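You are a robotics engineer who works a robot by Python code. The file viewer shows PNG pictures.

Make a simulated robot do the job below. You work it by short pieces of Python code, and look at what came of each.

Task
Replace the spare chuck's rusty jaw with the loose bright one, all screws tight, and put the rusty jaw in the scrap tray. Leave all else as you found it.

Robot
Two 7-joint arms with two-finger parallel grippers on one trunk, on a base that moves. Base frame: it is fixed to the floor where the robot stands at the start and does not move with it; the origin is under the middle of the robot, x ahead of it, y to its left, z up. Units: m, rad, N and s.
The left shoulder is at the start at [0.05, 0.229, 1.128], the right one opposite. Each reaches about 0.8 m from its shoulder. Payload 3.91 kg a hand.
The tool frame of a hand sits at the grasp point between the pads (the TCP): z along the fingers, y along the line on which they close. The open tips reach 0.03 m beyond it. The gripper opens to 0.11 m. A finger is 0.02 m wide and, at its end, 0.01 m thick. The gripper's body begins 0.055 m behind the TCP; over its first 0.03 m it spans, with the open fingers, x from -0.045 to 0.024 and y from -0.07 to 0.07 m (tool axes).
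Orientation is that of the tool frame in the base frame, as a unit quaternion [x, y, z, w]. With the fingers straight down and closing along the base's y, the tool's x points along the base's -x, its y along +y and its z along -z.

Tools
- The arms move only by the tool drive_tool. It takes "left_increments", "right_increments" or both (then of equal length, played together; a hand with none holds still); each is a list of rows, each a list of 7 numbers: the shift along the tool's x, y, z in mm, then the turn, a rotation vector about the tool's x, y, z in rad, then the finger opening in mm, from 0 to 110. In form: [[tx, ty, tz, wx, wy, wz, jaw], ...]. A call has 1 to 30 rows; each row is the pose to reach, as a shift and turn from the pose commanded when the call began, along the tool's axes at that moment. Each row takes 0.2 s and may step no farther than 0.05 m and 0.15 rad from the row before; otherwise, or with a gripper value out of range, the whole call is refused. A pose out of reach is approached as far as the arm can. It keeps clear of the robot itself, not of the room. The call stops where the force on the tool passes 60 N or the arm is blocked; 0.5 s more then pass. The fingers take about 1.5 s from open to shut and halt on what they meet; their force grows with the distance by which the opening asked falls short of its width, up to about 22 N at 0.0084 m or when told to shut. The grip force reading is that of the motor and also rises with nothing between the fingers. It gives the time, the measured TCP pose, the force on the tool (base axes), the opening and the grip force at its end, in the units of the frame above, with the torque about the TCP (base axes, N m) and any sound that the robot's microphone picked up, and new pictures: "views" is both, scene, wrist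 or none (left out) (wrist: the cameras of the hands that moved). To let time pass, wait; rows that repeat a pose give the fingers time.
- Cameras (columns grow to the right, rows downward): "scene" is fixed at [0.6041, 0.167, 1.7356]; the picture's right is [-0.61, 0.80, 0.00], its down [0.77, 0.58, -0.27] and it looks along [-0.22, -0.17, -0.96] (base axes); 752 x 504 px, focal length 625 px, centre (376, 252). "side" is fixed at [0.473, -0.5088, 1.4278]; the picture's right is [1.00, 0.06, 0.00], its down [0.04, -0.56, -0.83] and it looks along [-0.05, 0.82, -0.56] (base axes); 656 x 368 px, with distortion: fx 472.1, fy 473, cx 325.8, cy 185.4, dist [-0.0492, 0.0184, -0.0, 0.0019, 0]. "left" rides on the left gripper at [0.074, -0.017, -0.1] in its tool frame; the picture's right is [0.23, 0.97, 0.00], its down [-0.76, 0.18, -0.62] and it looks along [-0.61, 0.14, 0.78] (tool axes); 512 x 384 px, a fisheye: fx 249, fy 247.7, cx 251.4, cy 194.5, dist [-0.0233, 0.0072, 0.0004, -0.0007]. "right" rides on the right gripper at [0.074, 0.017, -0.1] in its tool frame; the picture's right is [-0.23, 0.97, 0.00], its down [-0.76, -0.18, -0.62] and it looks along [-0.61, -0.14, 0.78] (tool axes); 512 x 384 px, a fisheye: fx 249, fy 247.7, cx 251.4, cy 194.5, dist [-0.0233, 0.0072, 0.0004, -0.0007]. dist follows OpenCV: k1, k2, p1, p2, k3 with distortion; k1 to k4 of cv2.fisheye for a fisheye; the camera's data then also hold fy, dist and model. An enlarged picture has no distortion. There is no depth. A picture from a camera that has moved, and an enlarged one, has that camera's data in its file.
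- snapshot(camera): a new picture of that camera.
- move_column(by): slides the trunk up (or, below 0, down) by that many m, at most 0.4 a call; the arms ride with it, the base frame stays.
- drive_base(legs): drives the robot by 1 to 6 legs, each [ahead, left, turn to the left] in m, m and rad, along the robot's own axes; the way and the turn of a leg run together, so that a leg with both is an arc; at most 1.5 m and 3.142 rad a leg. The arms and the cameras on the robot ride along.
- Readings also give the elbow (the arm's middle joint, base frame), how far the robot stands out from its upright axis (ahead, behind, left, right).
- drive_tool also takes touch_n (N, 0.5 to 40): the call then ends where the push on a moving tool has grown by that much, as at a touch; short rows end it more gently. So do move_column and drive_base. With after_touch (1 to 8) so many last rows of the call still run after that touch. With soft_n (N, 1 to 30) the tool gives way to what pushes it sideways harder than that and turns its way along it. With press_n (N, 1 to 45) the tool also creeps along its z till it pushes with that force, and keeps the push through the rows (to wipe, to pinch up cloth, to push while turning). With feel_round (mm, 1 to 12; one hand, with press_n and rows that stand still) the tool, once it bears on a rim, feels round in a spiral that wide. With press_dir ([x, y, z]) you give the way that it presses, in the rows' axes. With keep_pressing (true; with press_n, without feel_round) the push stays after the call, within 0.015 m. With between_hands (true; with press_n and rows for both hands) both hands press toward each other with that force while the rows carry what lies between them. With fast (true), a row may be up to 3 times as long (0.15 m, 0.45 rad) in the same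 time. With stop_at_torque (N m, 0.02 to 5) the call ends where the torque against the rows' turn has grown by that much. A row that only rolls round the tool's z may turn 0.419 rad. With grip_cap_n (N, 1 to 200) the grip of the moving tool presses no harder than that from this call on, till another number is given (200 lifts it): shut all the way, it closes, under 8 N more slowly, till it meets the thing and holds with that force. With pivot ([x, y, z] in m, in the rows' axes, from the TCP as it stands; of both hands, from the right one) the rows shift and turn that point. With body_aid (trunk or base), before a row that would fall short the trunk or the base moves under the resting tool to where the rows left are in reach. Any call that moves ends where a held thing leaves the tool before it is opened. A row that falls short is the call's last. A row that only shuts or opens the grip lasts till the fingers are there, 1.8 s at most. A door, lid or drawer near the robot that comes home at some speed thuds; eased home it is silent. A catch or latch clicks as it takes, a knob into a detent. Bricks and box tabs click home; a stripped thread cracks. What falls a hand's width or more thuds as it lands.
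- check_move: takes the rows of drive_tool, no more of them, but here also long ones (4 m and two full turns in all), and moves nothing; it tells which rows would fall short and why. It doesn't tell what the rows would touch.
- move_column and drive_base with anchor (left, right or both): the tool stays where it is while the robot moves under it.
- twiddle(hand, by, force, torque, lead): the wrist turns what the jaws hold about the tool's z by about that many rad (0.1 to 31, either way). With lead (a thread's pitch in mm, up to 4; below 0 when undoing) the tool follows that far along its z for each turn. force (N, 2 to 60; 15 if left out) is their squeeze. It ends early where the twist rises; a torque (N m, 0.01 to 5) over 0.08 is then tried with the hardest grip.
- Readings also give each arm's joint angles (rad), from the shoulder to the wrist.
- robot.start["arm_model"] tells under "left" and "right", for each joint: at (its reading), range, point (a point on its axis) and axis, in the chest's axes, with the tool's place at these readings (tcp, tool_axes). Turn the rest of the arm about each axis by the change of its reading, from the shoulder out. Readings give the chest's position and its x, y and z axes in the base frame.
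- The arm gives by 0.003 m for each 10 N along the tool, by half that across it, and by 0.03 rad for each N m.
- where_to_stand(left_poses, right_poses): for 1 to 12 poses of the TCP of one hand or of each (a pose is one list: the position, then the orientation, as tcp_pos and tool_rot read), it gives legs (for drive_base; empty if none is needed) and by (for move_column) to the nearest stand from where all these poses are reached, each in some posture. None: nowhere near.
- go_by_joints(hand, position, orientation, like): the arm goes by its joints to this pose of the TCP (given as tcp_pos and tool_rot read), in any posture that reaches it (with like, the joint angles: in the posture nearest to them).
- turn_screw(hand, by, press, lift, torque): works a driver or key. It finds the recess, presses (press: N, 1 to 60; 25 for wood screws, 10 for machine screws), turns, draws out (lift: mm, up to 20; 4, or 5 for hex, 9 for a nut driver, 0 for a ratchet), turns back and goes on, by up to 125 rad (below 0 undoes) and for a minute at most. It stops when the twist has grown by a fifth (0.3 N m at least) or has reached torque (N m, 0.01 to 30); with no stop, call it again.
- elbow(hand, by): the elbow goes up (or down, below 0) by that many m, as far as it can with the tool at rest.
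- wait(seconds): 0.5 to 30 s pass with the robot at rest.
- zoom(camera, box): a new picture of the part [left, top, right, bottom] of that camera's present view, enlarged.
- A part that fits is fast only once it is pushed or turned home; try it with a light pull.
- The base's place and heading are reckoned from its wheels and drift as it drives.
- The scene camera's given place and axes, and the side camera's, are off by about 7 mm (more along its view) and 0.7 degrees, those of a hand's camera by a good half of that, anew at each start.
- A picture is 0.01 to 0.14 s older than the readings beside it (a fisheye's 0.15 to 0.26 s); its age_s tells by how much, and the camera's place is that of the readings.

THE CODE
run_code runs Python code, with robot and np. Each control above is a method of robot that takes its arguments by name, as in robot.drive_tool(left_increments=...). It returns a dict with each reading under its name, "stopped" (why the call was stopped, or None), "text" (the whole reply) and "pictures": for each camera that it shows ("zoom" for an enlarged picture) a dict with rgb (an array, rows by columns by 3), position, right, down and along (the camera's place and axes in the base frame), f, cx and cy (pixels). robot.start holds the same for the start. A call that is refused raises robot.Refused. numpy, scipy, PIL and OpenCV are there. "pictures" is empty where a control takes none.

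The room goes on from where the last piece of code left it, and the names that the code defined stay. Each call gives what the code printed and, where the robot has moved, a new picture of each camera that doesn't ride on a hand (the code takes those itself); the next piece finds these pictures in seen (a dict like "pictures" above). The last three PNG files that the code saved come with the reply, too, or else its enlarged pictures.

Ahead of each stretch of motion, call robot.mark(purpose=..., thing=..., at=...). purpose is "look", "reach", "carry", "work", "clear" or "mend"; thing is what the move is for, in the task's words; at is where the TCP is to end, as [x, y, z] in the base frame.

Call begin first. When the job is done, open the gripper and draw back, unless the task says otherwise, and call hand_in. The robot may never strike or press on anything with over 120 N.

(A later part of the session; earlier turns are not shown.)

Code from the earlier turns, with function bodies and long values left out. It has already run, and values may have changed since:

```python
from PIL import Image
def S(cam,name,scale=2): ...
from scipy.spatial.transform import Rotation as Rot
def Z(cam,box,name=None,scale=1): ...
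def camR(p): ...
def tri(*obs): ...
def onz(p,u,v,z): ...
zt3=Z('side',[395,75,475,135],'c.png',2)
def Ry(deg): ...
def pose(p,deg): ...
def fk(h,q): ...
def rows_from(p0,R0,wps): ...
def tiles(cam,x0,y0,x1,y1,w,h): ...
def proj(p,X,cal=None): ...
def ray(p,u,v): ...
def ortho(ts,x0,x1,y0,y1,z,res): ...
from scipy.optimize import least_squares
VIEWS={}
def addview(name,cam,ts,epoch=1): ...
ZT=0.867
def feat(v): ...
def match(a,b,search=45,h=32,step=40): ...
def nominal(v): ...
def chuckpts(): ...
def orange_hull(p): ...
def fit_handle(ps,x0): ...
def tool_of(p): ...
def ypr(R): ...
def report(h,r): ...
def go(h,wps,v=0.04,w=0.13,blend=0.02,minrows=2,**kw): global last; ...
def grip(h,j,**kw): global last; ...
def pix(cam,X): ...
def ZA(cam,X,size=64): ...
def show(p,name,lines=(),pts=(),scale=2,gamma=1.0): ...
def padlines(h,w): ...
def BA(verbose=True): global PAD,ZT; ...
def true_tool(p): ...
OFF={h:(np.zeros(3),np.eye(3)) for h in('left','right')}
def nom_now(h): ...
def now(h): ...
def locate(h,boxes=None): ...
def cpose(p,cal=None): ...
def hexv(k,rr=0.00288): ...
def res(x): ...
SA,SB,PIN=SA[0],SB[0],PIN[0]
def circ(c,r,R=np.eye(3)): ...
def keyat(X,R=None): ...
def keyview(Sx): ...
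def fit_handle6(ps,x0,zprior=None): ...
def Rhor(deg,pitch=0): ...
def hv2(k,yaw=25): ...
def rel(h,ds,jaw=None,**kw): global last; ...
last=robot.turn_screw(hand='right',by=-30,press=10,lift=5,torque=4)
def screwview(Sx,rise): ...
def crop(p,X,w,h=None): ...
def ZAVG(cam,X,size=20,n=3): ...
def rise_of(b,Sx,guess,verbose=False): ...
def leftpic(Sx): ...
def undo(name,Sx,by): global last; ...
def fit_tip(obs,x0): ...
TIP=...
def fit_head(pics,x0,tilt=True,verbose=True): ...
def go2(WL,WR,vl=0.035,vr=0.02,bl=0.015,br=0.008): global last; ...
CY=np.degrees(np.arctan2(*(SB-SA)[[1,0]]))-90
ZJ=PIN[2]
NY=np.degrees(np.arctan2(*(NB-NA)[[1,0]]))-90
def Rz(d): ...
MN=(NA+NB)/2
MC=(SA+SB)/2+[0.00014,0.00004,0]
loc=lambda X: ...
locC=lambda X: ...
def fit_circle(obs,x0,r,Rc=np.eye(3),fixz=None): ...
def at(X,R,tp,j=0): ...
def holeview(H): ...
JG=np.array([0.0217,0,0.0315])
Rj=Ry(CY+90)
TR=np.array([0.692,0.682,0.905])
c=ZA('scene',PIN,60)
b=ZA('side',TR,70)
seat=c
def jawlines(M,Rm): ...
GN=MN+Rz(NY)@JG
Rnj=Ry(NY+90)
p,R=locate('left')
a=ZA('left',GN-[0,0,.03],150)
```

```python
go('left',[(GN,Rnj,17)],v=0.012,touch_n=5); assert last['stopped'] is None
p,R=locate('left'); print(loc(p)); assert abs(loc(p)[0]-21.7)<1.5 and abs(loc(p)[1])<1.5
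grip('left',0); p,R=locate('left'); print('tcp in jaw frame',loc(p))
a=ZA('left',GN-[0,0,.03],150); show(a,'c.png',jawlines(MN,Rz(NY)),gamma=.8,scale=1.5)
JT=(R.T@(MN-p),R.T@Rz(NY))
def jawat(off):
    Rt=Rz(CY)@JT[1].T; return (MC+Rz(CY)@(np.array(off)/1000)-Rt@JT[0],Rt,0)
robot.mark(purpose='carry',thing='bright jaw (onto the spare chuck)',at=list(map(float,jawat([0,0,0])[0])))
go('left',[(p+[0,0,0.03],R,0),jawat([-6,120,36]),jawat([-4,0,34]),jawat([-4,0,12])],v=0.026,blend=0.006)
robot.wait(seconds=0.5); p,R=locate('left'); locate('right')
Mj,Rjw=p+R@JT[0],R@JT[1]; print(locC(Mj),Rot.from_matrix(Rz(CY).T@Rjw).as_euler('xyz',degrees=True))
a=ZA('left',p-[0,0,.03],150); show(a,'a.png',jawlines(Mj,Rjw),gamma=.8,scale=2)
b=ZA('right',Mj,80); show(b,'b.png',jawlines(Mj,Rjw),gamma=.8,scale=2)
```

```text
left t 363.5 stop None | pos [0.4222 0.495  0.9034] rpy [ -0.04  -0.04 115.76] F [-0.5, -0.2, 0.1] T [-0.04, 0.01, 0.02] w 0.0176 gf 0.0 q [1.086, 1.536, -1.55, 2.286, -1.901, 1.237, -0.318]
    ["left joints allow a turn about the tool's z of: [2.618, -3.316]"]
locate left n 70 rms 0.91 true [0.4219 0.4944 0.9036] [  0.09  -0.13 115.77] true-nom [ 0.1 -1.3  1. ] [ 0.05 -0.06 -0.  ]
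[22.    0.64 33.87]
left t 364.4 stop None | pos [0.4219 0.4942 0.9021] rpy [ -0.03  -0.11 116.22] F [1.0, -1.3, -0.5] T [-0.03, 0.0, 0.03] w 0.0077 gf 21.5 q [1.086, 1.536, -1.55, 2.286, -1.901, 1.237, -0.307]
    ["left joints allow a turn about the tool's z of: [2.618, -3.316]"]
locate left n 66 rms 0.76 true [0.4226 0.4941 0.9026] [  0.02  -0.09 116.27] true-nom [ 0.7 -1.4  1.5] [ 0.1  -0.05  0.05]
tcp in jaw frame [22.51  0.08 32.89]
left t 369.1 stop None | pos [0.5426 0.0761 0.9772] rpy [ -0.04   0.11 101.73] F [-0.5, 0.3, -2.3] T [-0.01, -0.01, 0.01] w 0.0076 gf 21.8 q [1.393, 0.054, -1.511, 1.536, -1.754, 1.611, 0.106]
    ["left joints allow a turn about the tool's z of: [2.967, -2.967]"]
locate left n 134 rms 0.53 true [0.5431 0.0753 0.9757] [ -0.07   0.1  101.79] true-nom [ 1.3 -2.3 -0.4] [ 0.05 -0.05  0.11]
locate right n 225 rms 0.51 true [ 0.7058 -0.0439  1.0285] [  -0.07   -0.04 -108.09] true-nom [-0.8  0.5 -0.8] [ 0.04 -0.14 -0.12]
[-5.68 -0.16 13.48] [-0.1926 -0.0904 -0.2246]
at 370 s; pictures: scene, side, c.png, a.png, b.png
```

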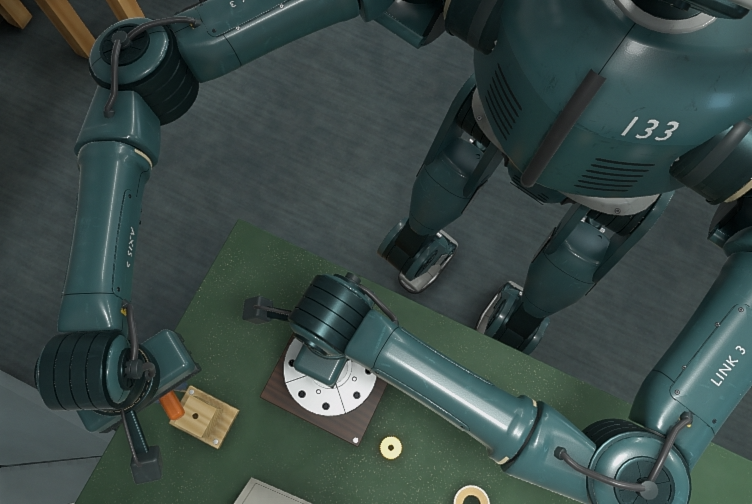

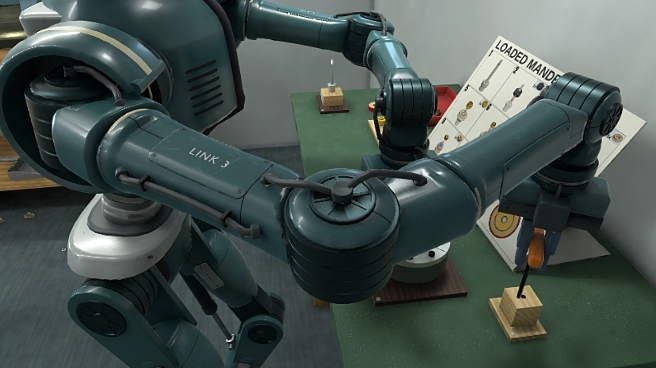

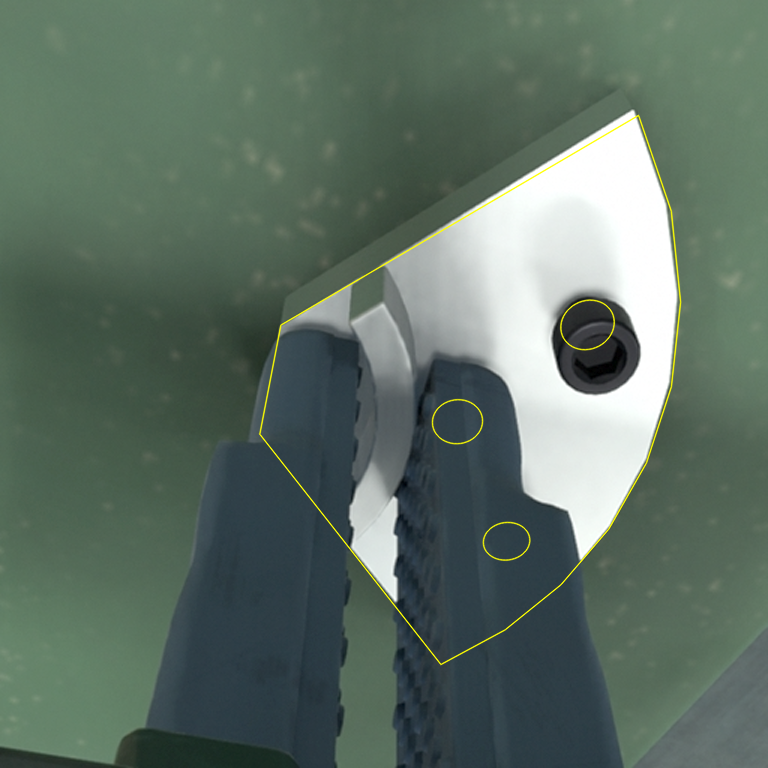

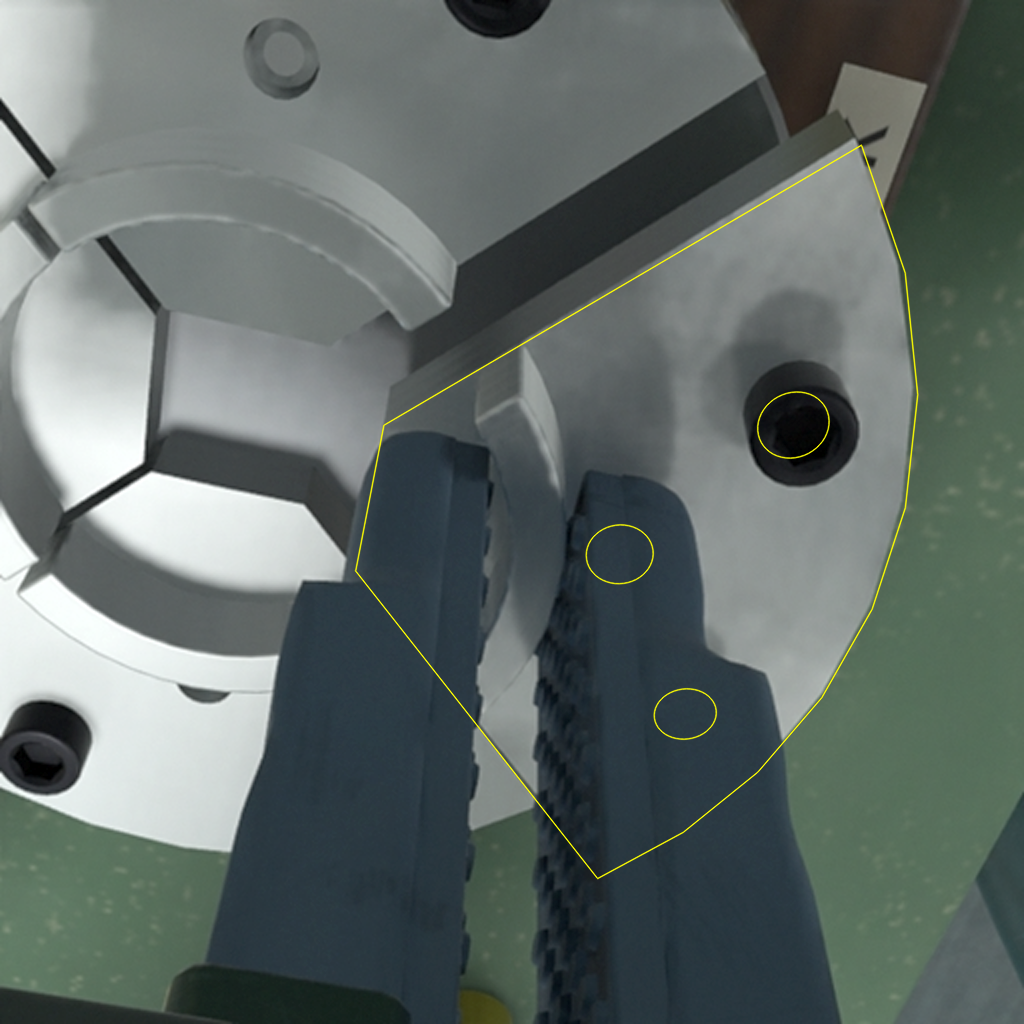

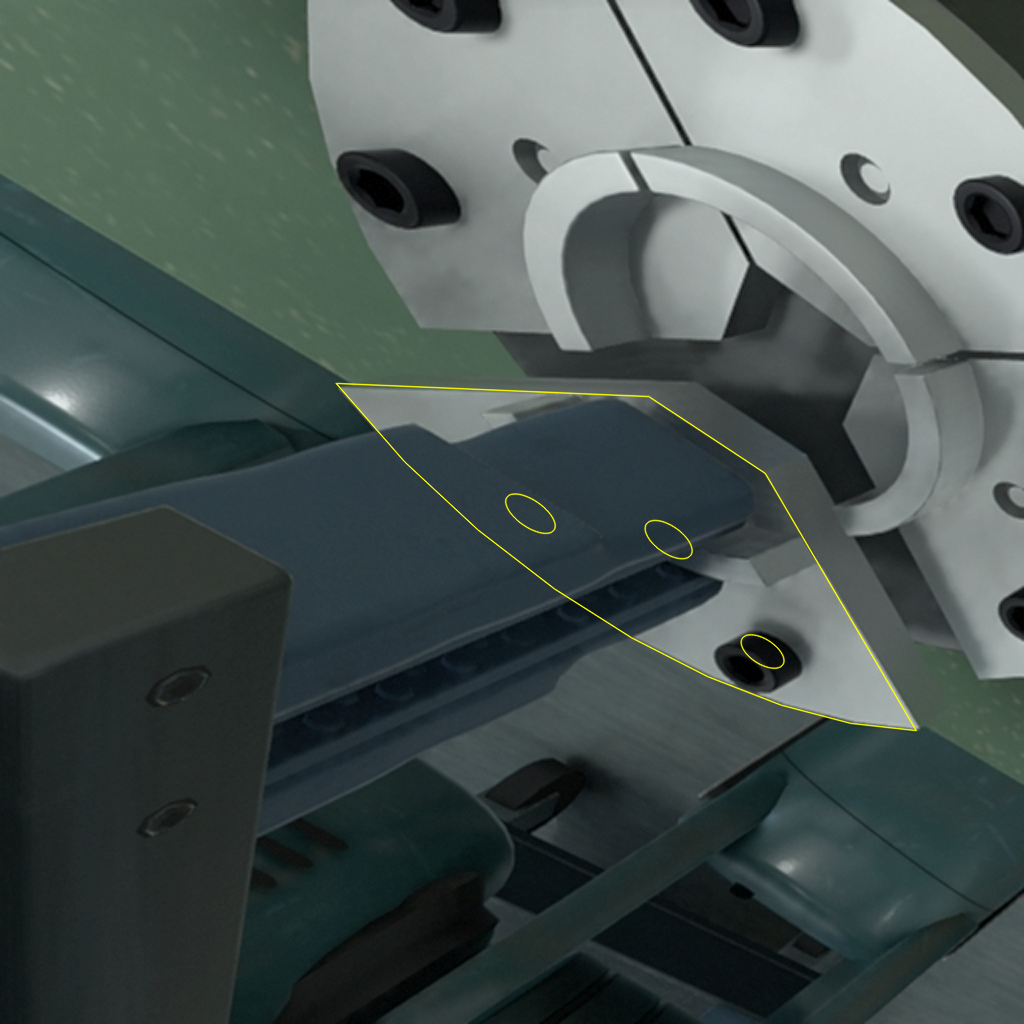

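```python
a1=ZA('left',Mj+Rjw@[0.012,-0.024,0],110); show(a1,'a.png',gamma=.8,scale=2)
b1=ZA('right',Mj+Rjw@[0.02,0,0],62); show(b1,'b.png',gamma=.8,scale=2)
```

```text
at 370 s; pictures: a.png, b.png
```

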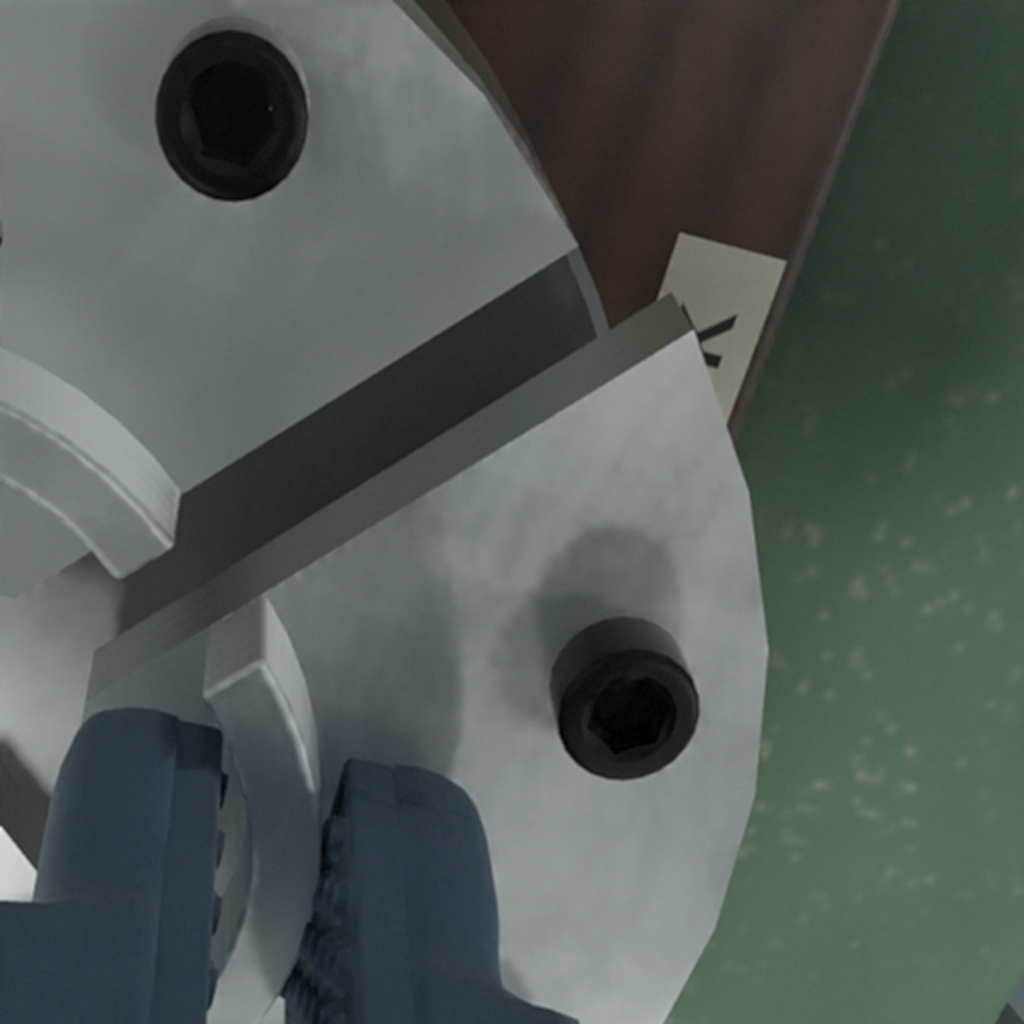

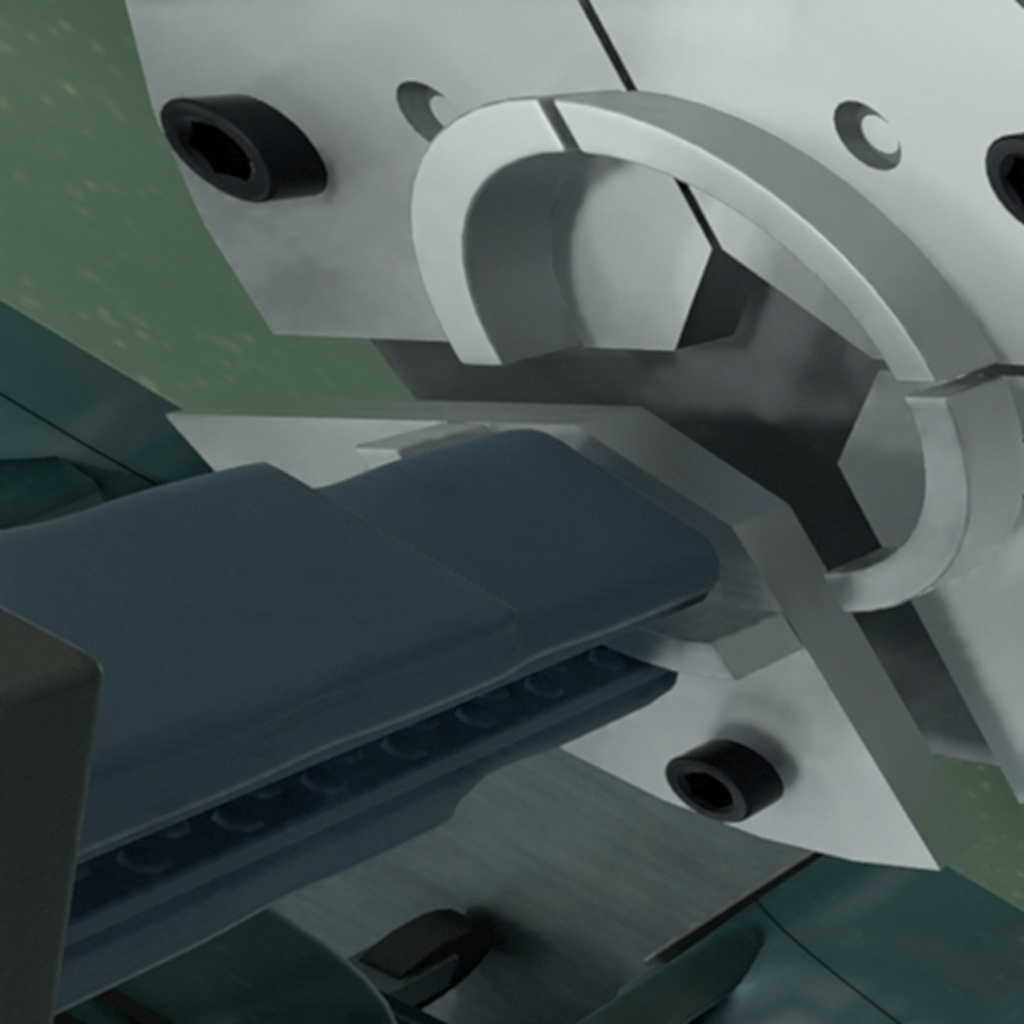

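```python
def fit_jaw(obs,M0,R0):
    def res(x):
        Rm=R0@Rot.from_rotvec(x[3:6]).as_matrix(); r=[]
        for pc,sc,q,u,v in obs:
            q=np.array(q,float)/1000
            if q[2]<0: q[2]-=x[6]
            r.append(proj(pc,M0+x[:3]+Rm@q)-((np.array([u,v])+.5)/sc-.5))
        return np.r_[np.concatenate(r),x[3:5]/0.02,x[6]/0.001]
    s=least_squares(res,np.zeros(7),x_scale=1e-3); print(s.fun.round(1),'thick+',s.x[6]*1000)
    return M0+s.x[:3],R0@Rot.from_rotvec(s.x[3:6]).as_matrix()
oA,oB,iA,iB=[2.95,-41.9],[2.95,41.9],[37,-7.9],[37,7.9]
obs=[(a1,2,oA+[0],695,331),(a1,2,oA+[-8],672,293),(a1,2,iA+[-8],94,652),(b1,2,oA+[0],941,870),(b1,2,oB+[0],165,414),(b1,2,iA+[0],731,529),(b1,2,iB+[0],579,425),(b1,2,iA+[-8],790,505),(b1,2,iB+[-8],642,406)]
Mj,Rjw=fit_jaw(obs,Mj,Rjw); print(locC(Mj),Rot.from_matrix(Rz(CY).T@Rjw).as_euler('xyz',degrees=True))
print('nb outer A (4,-42.8)',locC(onz(a1,579/2-.25,246/2-.25,ZJ)),'nb outer B (4.07,42.9)',locC(onz(b1,272/2-.25,333/2-.25,ZJ)),'nb inner B (37.65,9.17)',locC(onz(b1,676/2-.25,351/2-.25,ZJ)),'nb inner A (38.2,-8.4)',locC(onz(b1,837/2-.25,463/2-.25,ZJ)))
print('seat holes',locC(onz(seat,474/1.5,214/1.5,ZJ-.0085)),locC(onz(seat,765.5/1.5,356/1.5,ZJ-.0085)),'pin',locC(onz(seat,564.5/1.5,379.5/1.5,ZJ-.0015)))
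p,R=now('left'); JT=(R.T@(Mj-p),R.T@Rjw)
```

```text
[ 0.2 -0.4  0.5 -0.2 -0.  -0.7 -0.5 -0.3  0.  -0.4  0.4 -1.5 -0.7  0.5 -0.9 -0.4  0.   0.6  0.1 -0.3  0.9] thick+ 0.9166046670303906
[-5.77 -0.49 13.11] [-0.0557 -0.4132  0.5159]
nb outer A (4,-42.8) [  3.96 -42.86   0.  ] nb outer B (4.07,42.9) [ 3.89 43.16  0.  ] nb inner B (37.65,9.17) [37.89  8.9   0.  ] nb inner A (38.2,-8.4) [37.81 -8.82  0.  ]
seat holes [  0.04 -16.93  -8.5 ] [ 0.05 17.05 -8.5 ] pin [12.04  0.01 -1.5 ]
at 370 s; pictures: none, as the robot has not moved
```

```python
go('left',[jawat([0,0,10.5]),jawat([0,0,7]),jawat([0,0,0.0])],v=0.004,blend=0.0005,touch_n=5)
robot.wait(seconds=0.5)
p,R=locate('left'); locate('right')
Mj,Rjw=p+R@JT[0],R@JT[1]; print(locC(Mj),Rot.from_matrix(Rz(CY).T@Rjw).as_euler('xyz',degrees=True))
a=ZA('left',p-[0,0,.03],150); show(a,'a.png',jawlines(MC,Rz(CY)),gamma=.8,scale=2)
b=ZA('right',Mj,80); show(b,'b.png',jawlines(MC,Rz(CY)),gamma=.8,scale=2)
```

```text
left t 371.3 stop None | pos [0.5506 0.077  0.962 ] rpy [  0.55  -0.19 101.36] F [0.5, -0.3, -2.0] T [0.0, -0.05, 0.01] w 0.0077 gf 21.8 q [1.375, 0.052, -1.524, 1.499, -1.759, 1.593, 0.065]
    ["left joints allow a turn about the tool's z of: [2.967, -3.142]"]
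locate left n 123 rms 0.47 true [0.5494 0.0771 0.9632] [  0.56  -0.15 101.3 ] true-nom [ 0.2 -2.4  1. ] [ 0.07 -0.03  0.03]
locate right n 227 rms 0.51 true [ 0.7058 -0.044   1.0285] [  -0.07   -0.03 -108.09] true-nom [-0.8  0.5 -0.8] [ 0.04 -0.13 -0.13]
[0.34 0.36 0.86] [0.2019 0.2111 0.0212]
at 372 s; pictures: scene, side, a.png, b.png
```

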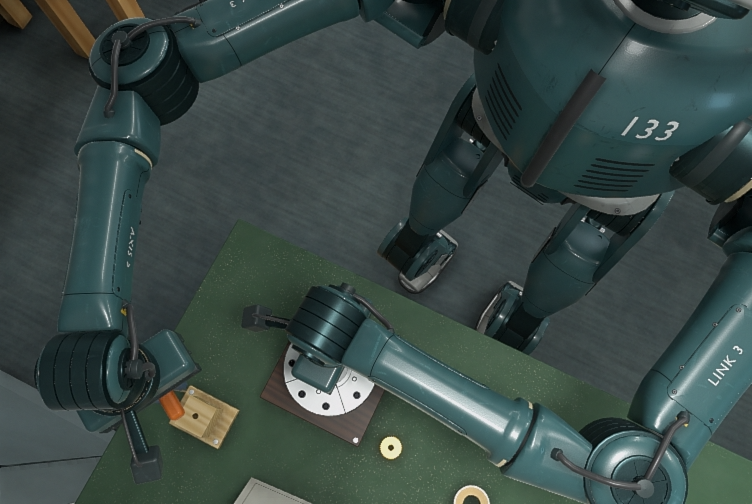

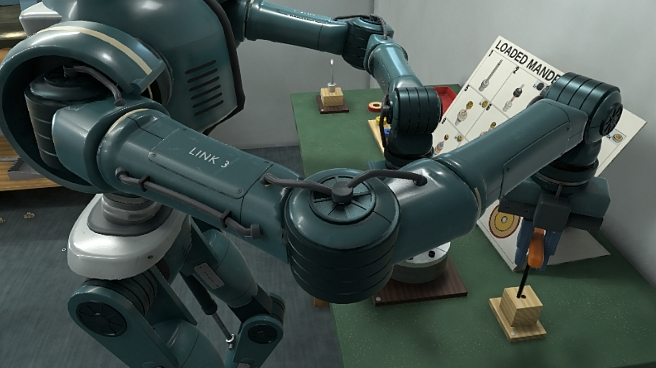

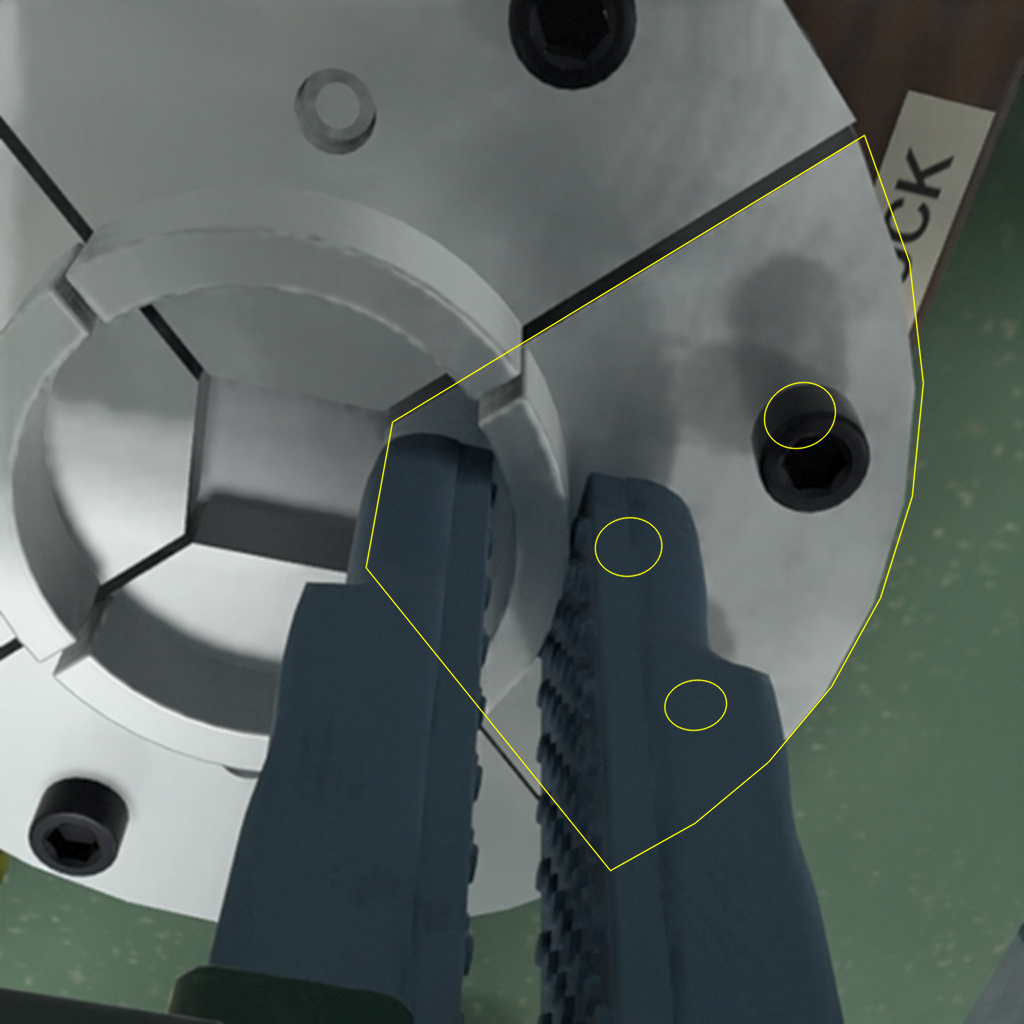

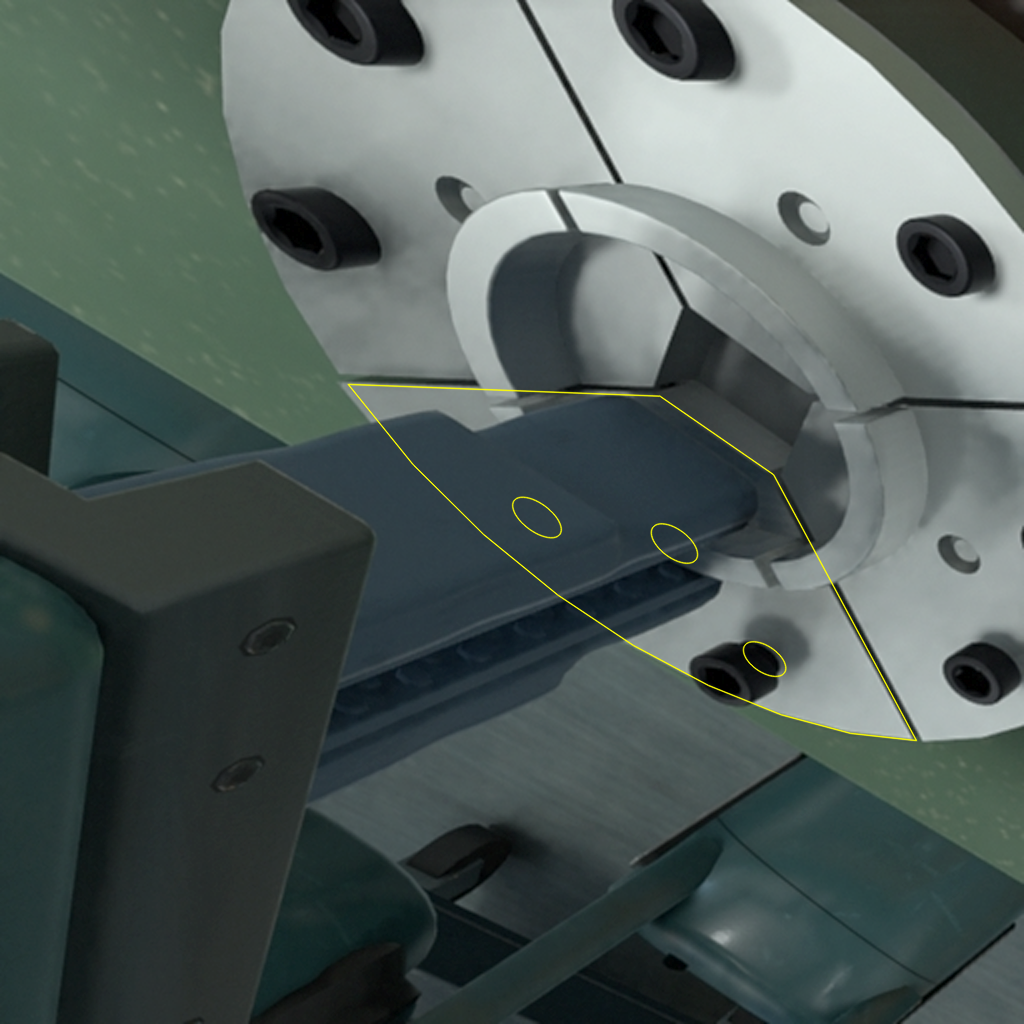

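```python
robot.mark(purpose='work',thing='bright jaw (press it home on its seat)',at=list(map(float,jawat([0,0,0])[0])))
rel('left',[(-0.2,-0.35,-0.8),(-0.2,-0.35,-1.6),(-0.2,-0.35,-2.4),(-0.2,-0.35,-3.0)],touch_n=4)
robot.mark(purpose='clear',thing='bright jaw',at=[0.5,0.35,1.02])
grip('left',17); p,R=locate('left'); locate('right'); print(locC(p))
a=ZA('left',p-[0,0,.03],150); show(a,'a.png',jawlines(MC,Rz(CY)),gamma=.8,scale=2)
b=ZA('right',Mj,80); show(b,'b.png',jawlines(MC,Rz(CY)),gamma=.8,scale=2)
hA=fit_head([ZA('left',SA,40),ZA('right',SA,30)],SA+[0,0,.004]); print((hA-SA)*1000)
```

```text
left t 373.1 stop stopped in row 4 (left hand): the force on the tool changed by as much as was asked; the commanded pose now lies on the row's line, as far along as the tool got | pos [0.5491 0.0768 0.9628] rpy [  0.57  -0.16 101.3 ] F [-0.7, -0.2, -2.7] T [-0.01, -0.01, 0.02] w 0.0077 gf 22.0 q [1.375, 0.052, -1.525, 1.499, -1.759, 1.592, 0.066]
    ["left joints allow a turn about the tool's z of: [2.967, -3.142]", "stopped in row 4 (left hand): the force on the tool changed by as much as was asked; the commanded pose now lies on the row's line, as far along as the tool got"]
left t 373.6 stop None | pos [0.5493 0.0767 0.9629] rpy [  0.55  -0.15 101.29] F [0.6, -1.0, 1.2] T [-0.03, 0.02, 0.0] w 0.0166 gf 0.0 q [1.375, 0.052, -1.525, 1.499, -1.759, 1.592, 0.065]
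    ["left joints allow a turn about the tool's z of: [2.967, -3.142]"]
locate left n 126 rms 0.5 true [0.5492 0.0766 0.963 ] [  0.54  -0.13 101.3 ] true-nom [ 0.1 -2.5  1.1] [ 0.06 -0.02  0.03]
locate right n 215 rms 0.54 true [ 0.7057 -0.0439  1.0287] [  -0.05   -0.04 -108.09] true-nom [-0.9  0.6 -0.7] [ 0.05 -0.14 -0.13]
[23.02 -0.   33.68]
head fit n [68, 64] med 0.058
[0.2247 0.0434 4.3011]
at 374 s; pictures: scene, side, a.png, b.png
```

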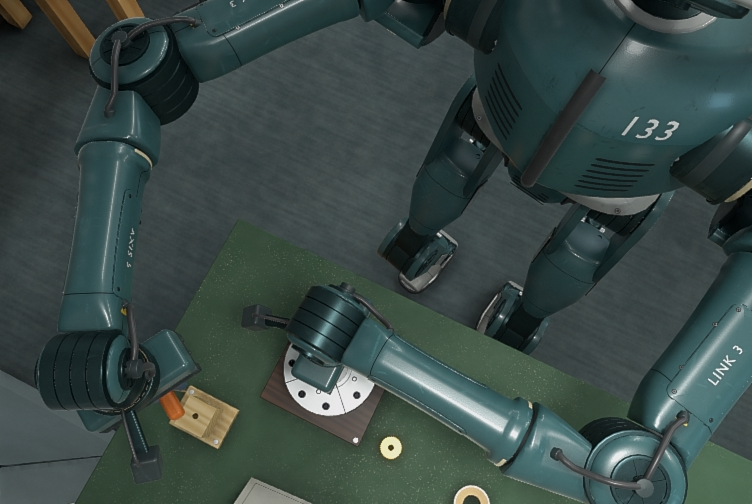

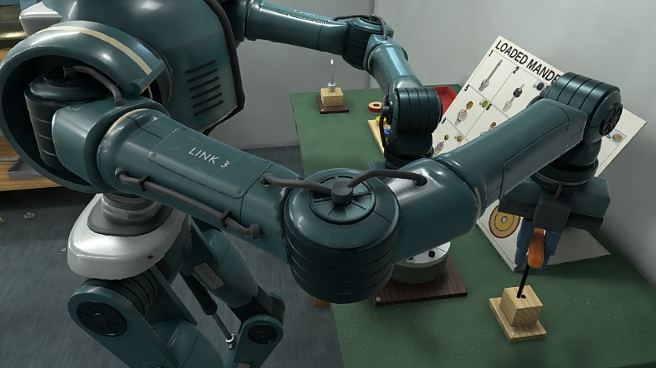

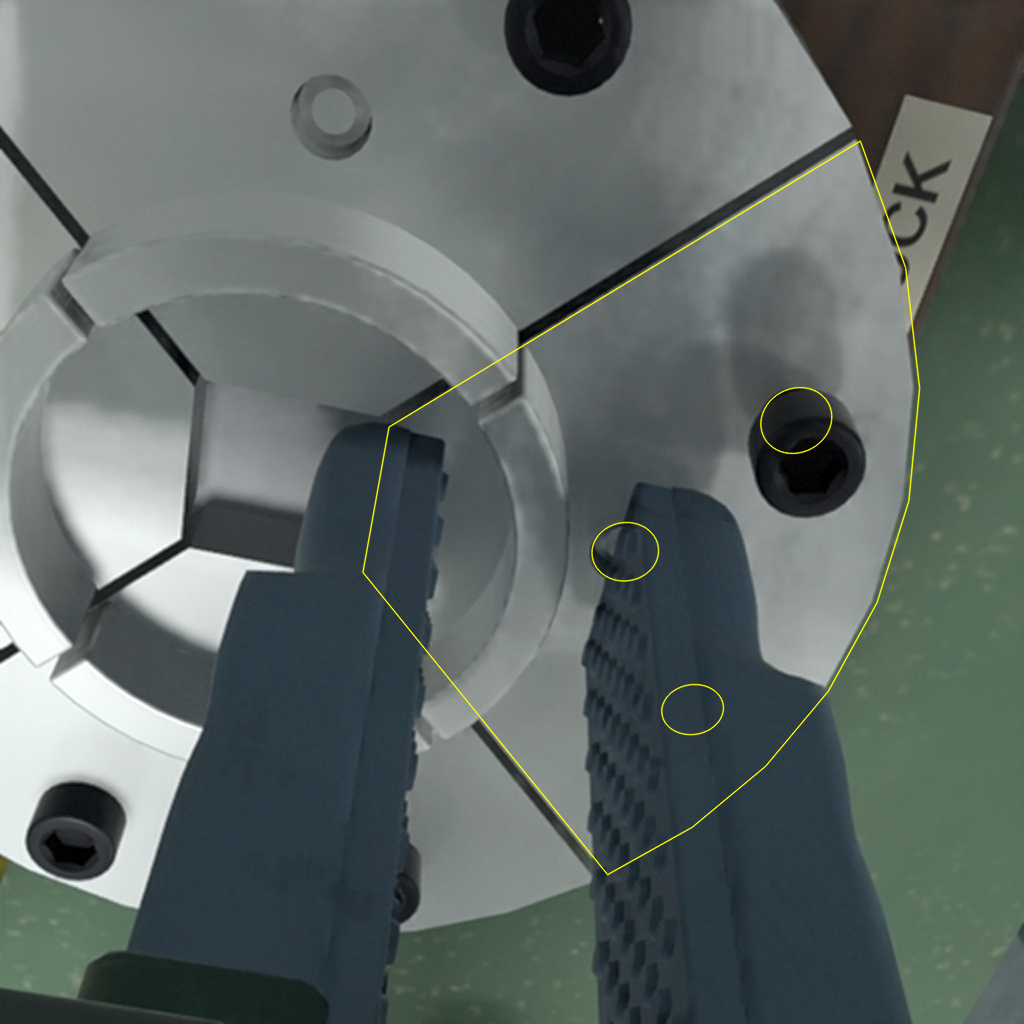

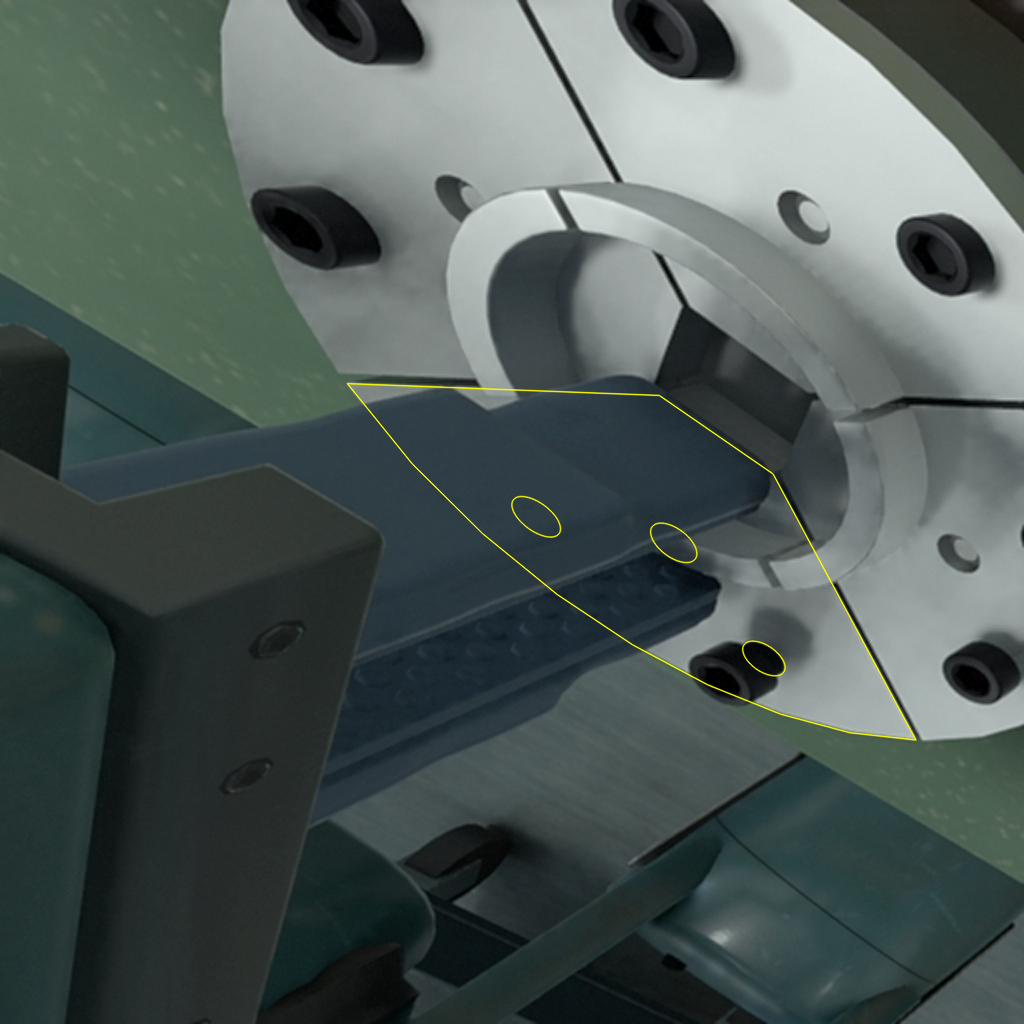

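```python
go('left',[(p+[0,0,0.035],R,17),([0.50,0.35,1.02],Ry(-20),17)],v=0.035,blend=0.01)
robot.wait(seconds=0.5)
locate('left'); p,R=locate('right')
for nm,Sx in(('A',SA),('B',SB)):
    hh=fit_head([ZA('left',Sx,20),ZA('right',Sx,20),ZA('scene',Sx,30)],Sx+[0,0,.004]); print(nm,(hh-Sx)*1000)
    if nm=='A': hA=hh
    else: hB=hh
c=ZA('scene',PIN,60); show(c,'a.png',gamma=.7,scale=1.5)
L=[np.array([p+R@(TIP+hexv(k)) for k in range(7)])]
k3=crop(ZA('right',p+R@TIP,16),p+R@TIP,300); k4=ZA('side',p+R@TIP,16); show(k3,'b.png',L,gamma=.5,scale=2); show(k4,'c.png',L,gamma=.5,scale=1.5)
```

```text
left t 378.0 stop None | pos [0.4987 0.3488 1.0181] rpy [ -0.2   -0.33 -20.18] F [-0.6, -0.4, -0.9] T [0.0, 0.0, 0.01] w 0.0166 gf 0.1 q [1.452, 0.991, -1.44, 2.203, -1.607, 1.628, -2.29]
    ["left joints allow a turn about the tool's z of: [0.698, -5.236]"]
locate left n 494 rms 0.45 true [0.4984 0.3503 1.0187] [ -0.14  -0.33 -20.02] true-nom [ 0.5 -1.8  1.5] [0.01 0.1  0.05]
locate right n 222 rms 0.55 true [ 0.7057 -0.0439  1.0286] [  -0.06   -0.06 -108.09] true-nom [-0.8  0.5 -0.8] [ 0.04 -0.16 -0.13]
head fit n [65, 62, 68] med 0.056
A [0.1594 0.0916 4.3332]
head fit n [64, 60, 67] med 0.079
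B [0.1618 0.0611 4.3057]
at 378 s; pictures: scene, side, a.png, b.png, c.png
```

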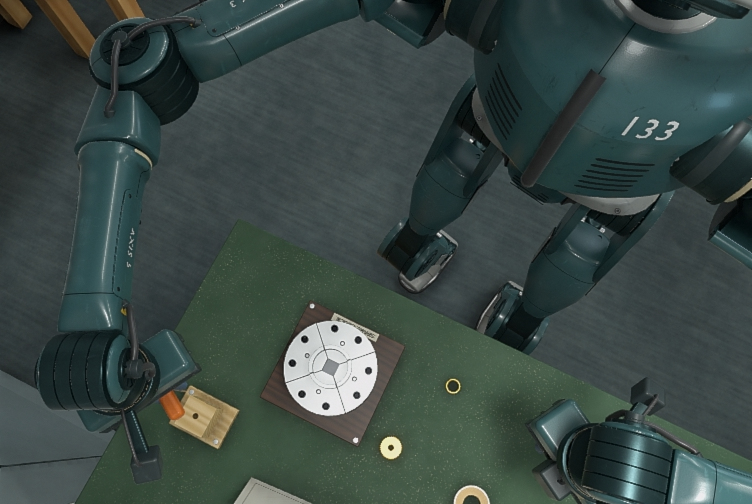

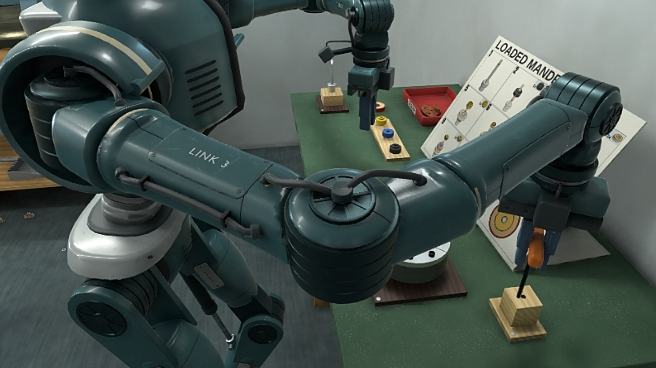

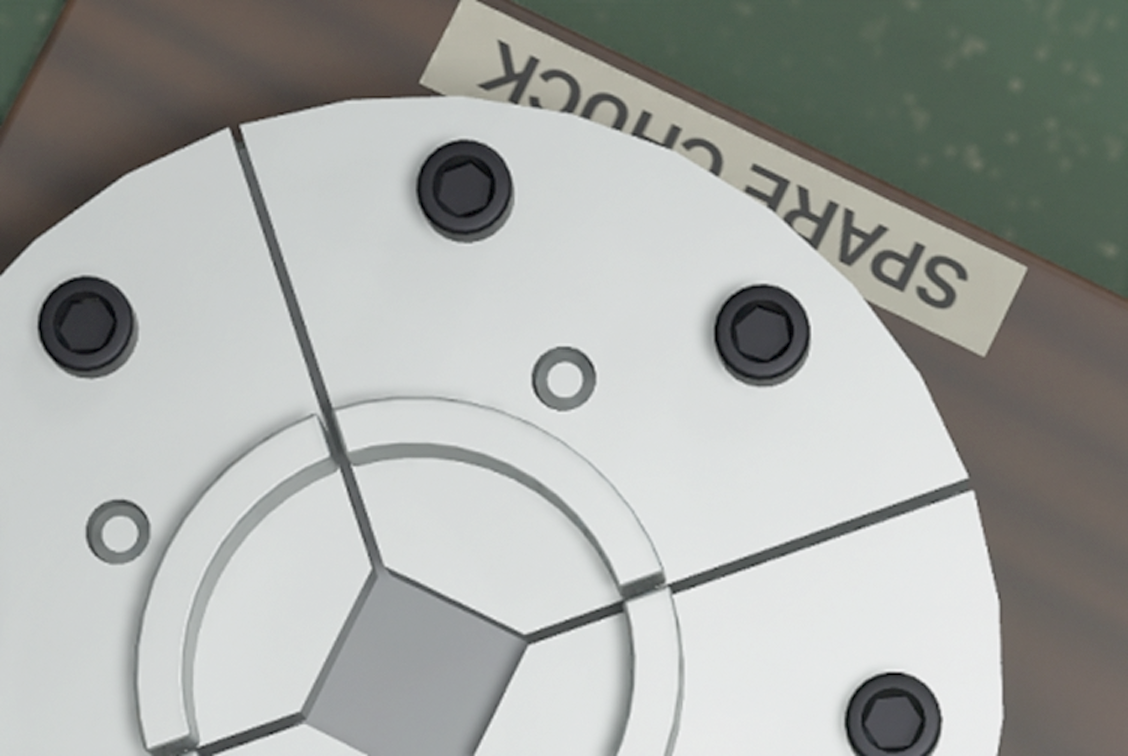

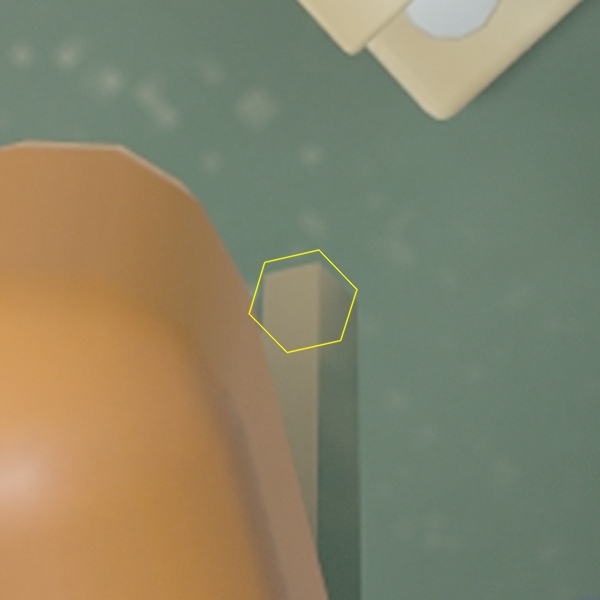

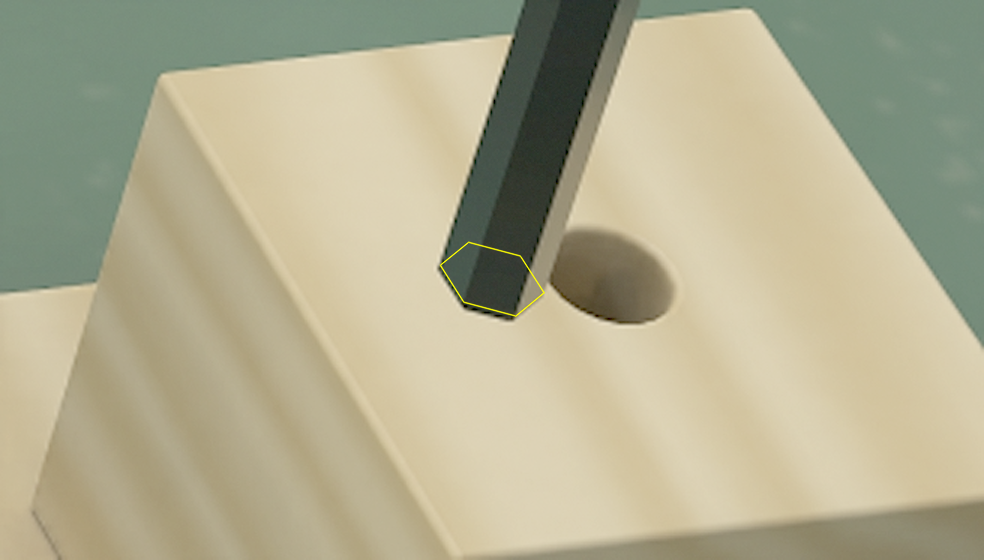

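```python
TIP=fit_tip([(k3,2,264,275),(k3,2,319,262),(k3,2,358,302),(k4,1.5,438,268),(k4,1.5,463,307),(k4,1.5,513,321),(k4,1.5,544,297)],TIP+[-0.0006,0,0])
Rk=Ry(-4.4)
robot.mark(purpose='reach',thing='first screw of the bright jaw (with the key)',at=list(map(float,keyat(hA+[0,0,0.005])[0])))
go('right',[keyat([0.665,-0.03,0.957],Ry(-85)),keyat(hA+[0.008,-0.005,0.018]),keyat(hA+[0,0,0.005])],v=0.022,blend=0.006)
robot.wait(seconds=0.5)
p,R=locate('right'); locate('left'); e=(p+R@TIP-hA)*1000; print(e)
def tipview(Sx):
    p,R=now('right'); L=[np.array([p+R@(TIP+hexv(k)) for k in range(7)])]
    b=crop(ZA('left',Sx,16),Sx+[0,0,0.002],260,180); show(b,'a.png',L,gamma=.55,scale=3)
    c=crop(ZA('right',Sx,16),Sx+[0,0,.002],300); show(c,'b.png',L,gamma=.55,scale=2); return b,c
kv=tipview(SA)
```

```text
TIP [-1.6018  0.1069 92.0299] [ 0.7 -0.1  0.3  0.2 -0.2 -0.1  0.4  0.9 -0.6 -0.5  0.8 -0.6 -1.1 -0.1]
right t 382.2 stop None | pos [0.5281 0.0557 1.0351] rpy [-0.19 -0.15 -4.35] F [-0.6, -0.1, -0.5] T [0.0, -0.03, 0.03] w 0.0151 gf 22.2 q [1.436, 0.572, -1.365, 1.986, -1.623, 1.737, -1.667]
    ["right joints allow a turn about the tool's z of: [4.712, -1.222]"]
locate right n 440 rms 0.43 true [0.5279 0.0545 1.0367] [ 0.03 -0.17 -4.44] true-nom [-1.1 -0.8  0.6] [ 0.02 -0.01 -0.2 ]
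locate left n 493 rms 0.46 true [0.4986 0.3504 1.0186] [ -0.15  -0.33 -20.  ] true-nom [ 0.5 -1.8  1.6] [0.   0.1  0.05]
[-0.2906 -0.8178  5.1317]
at 383 s; pictures: scene, side, a.png, b.png
```

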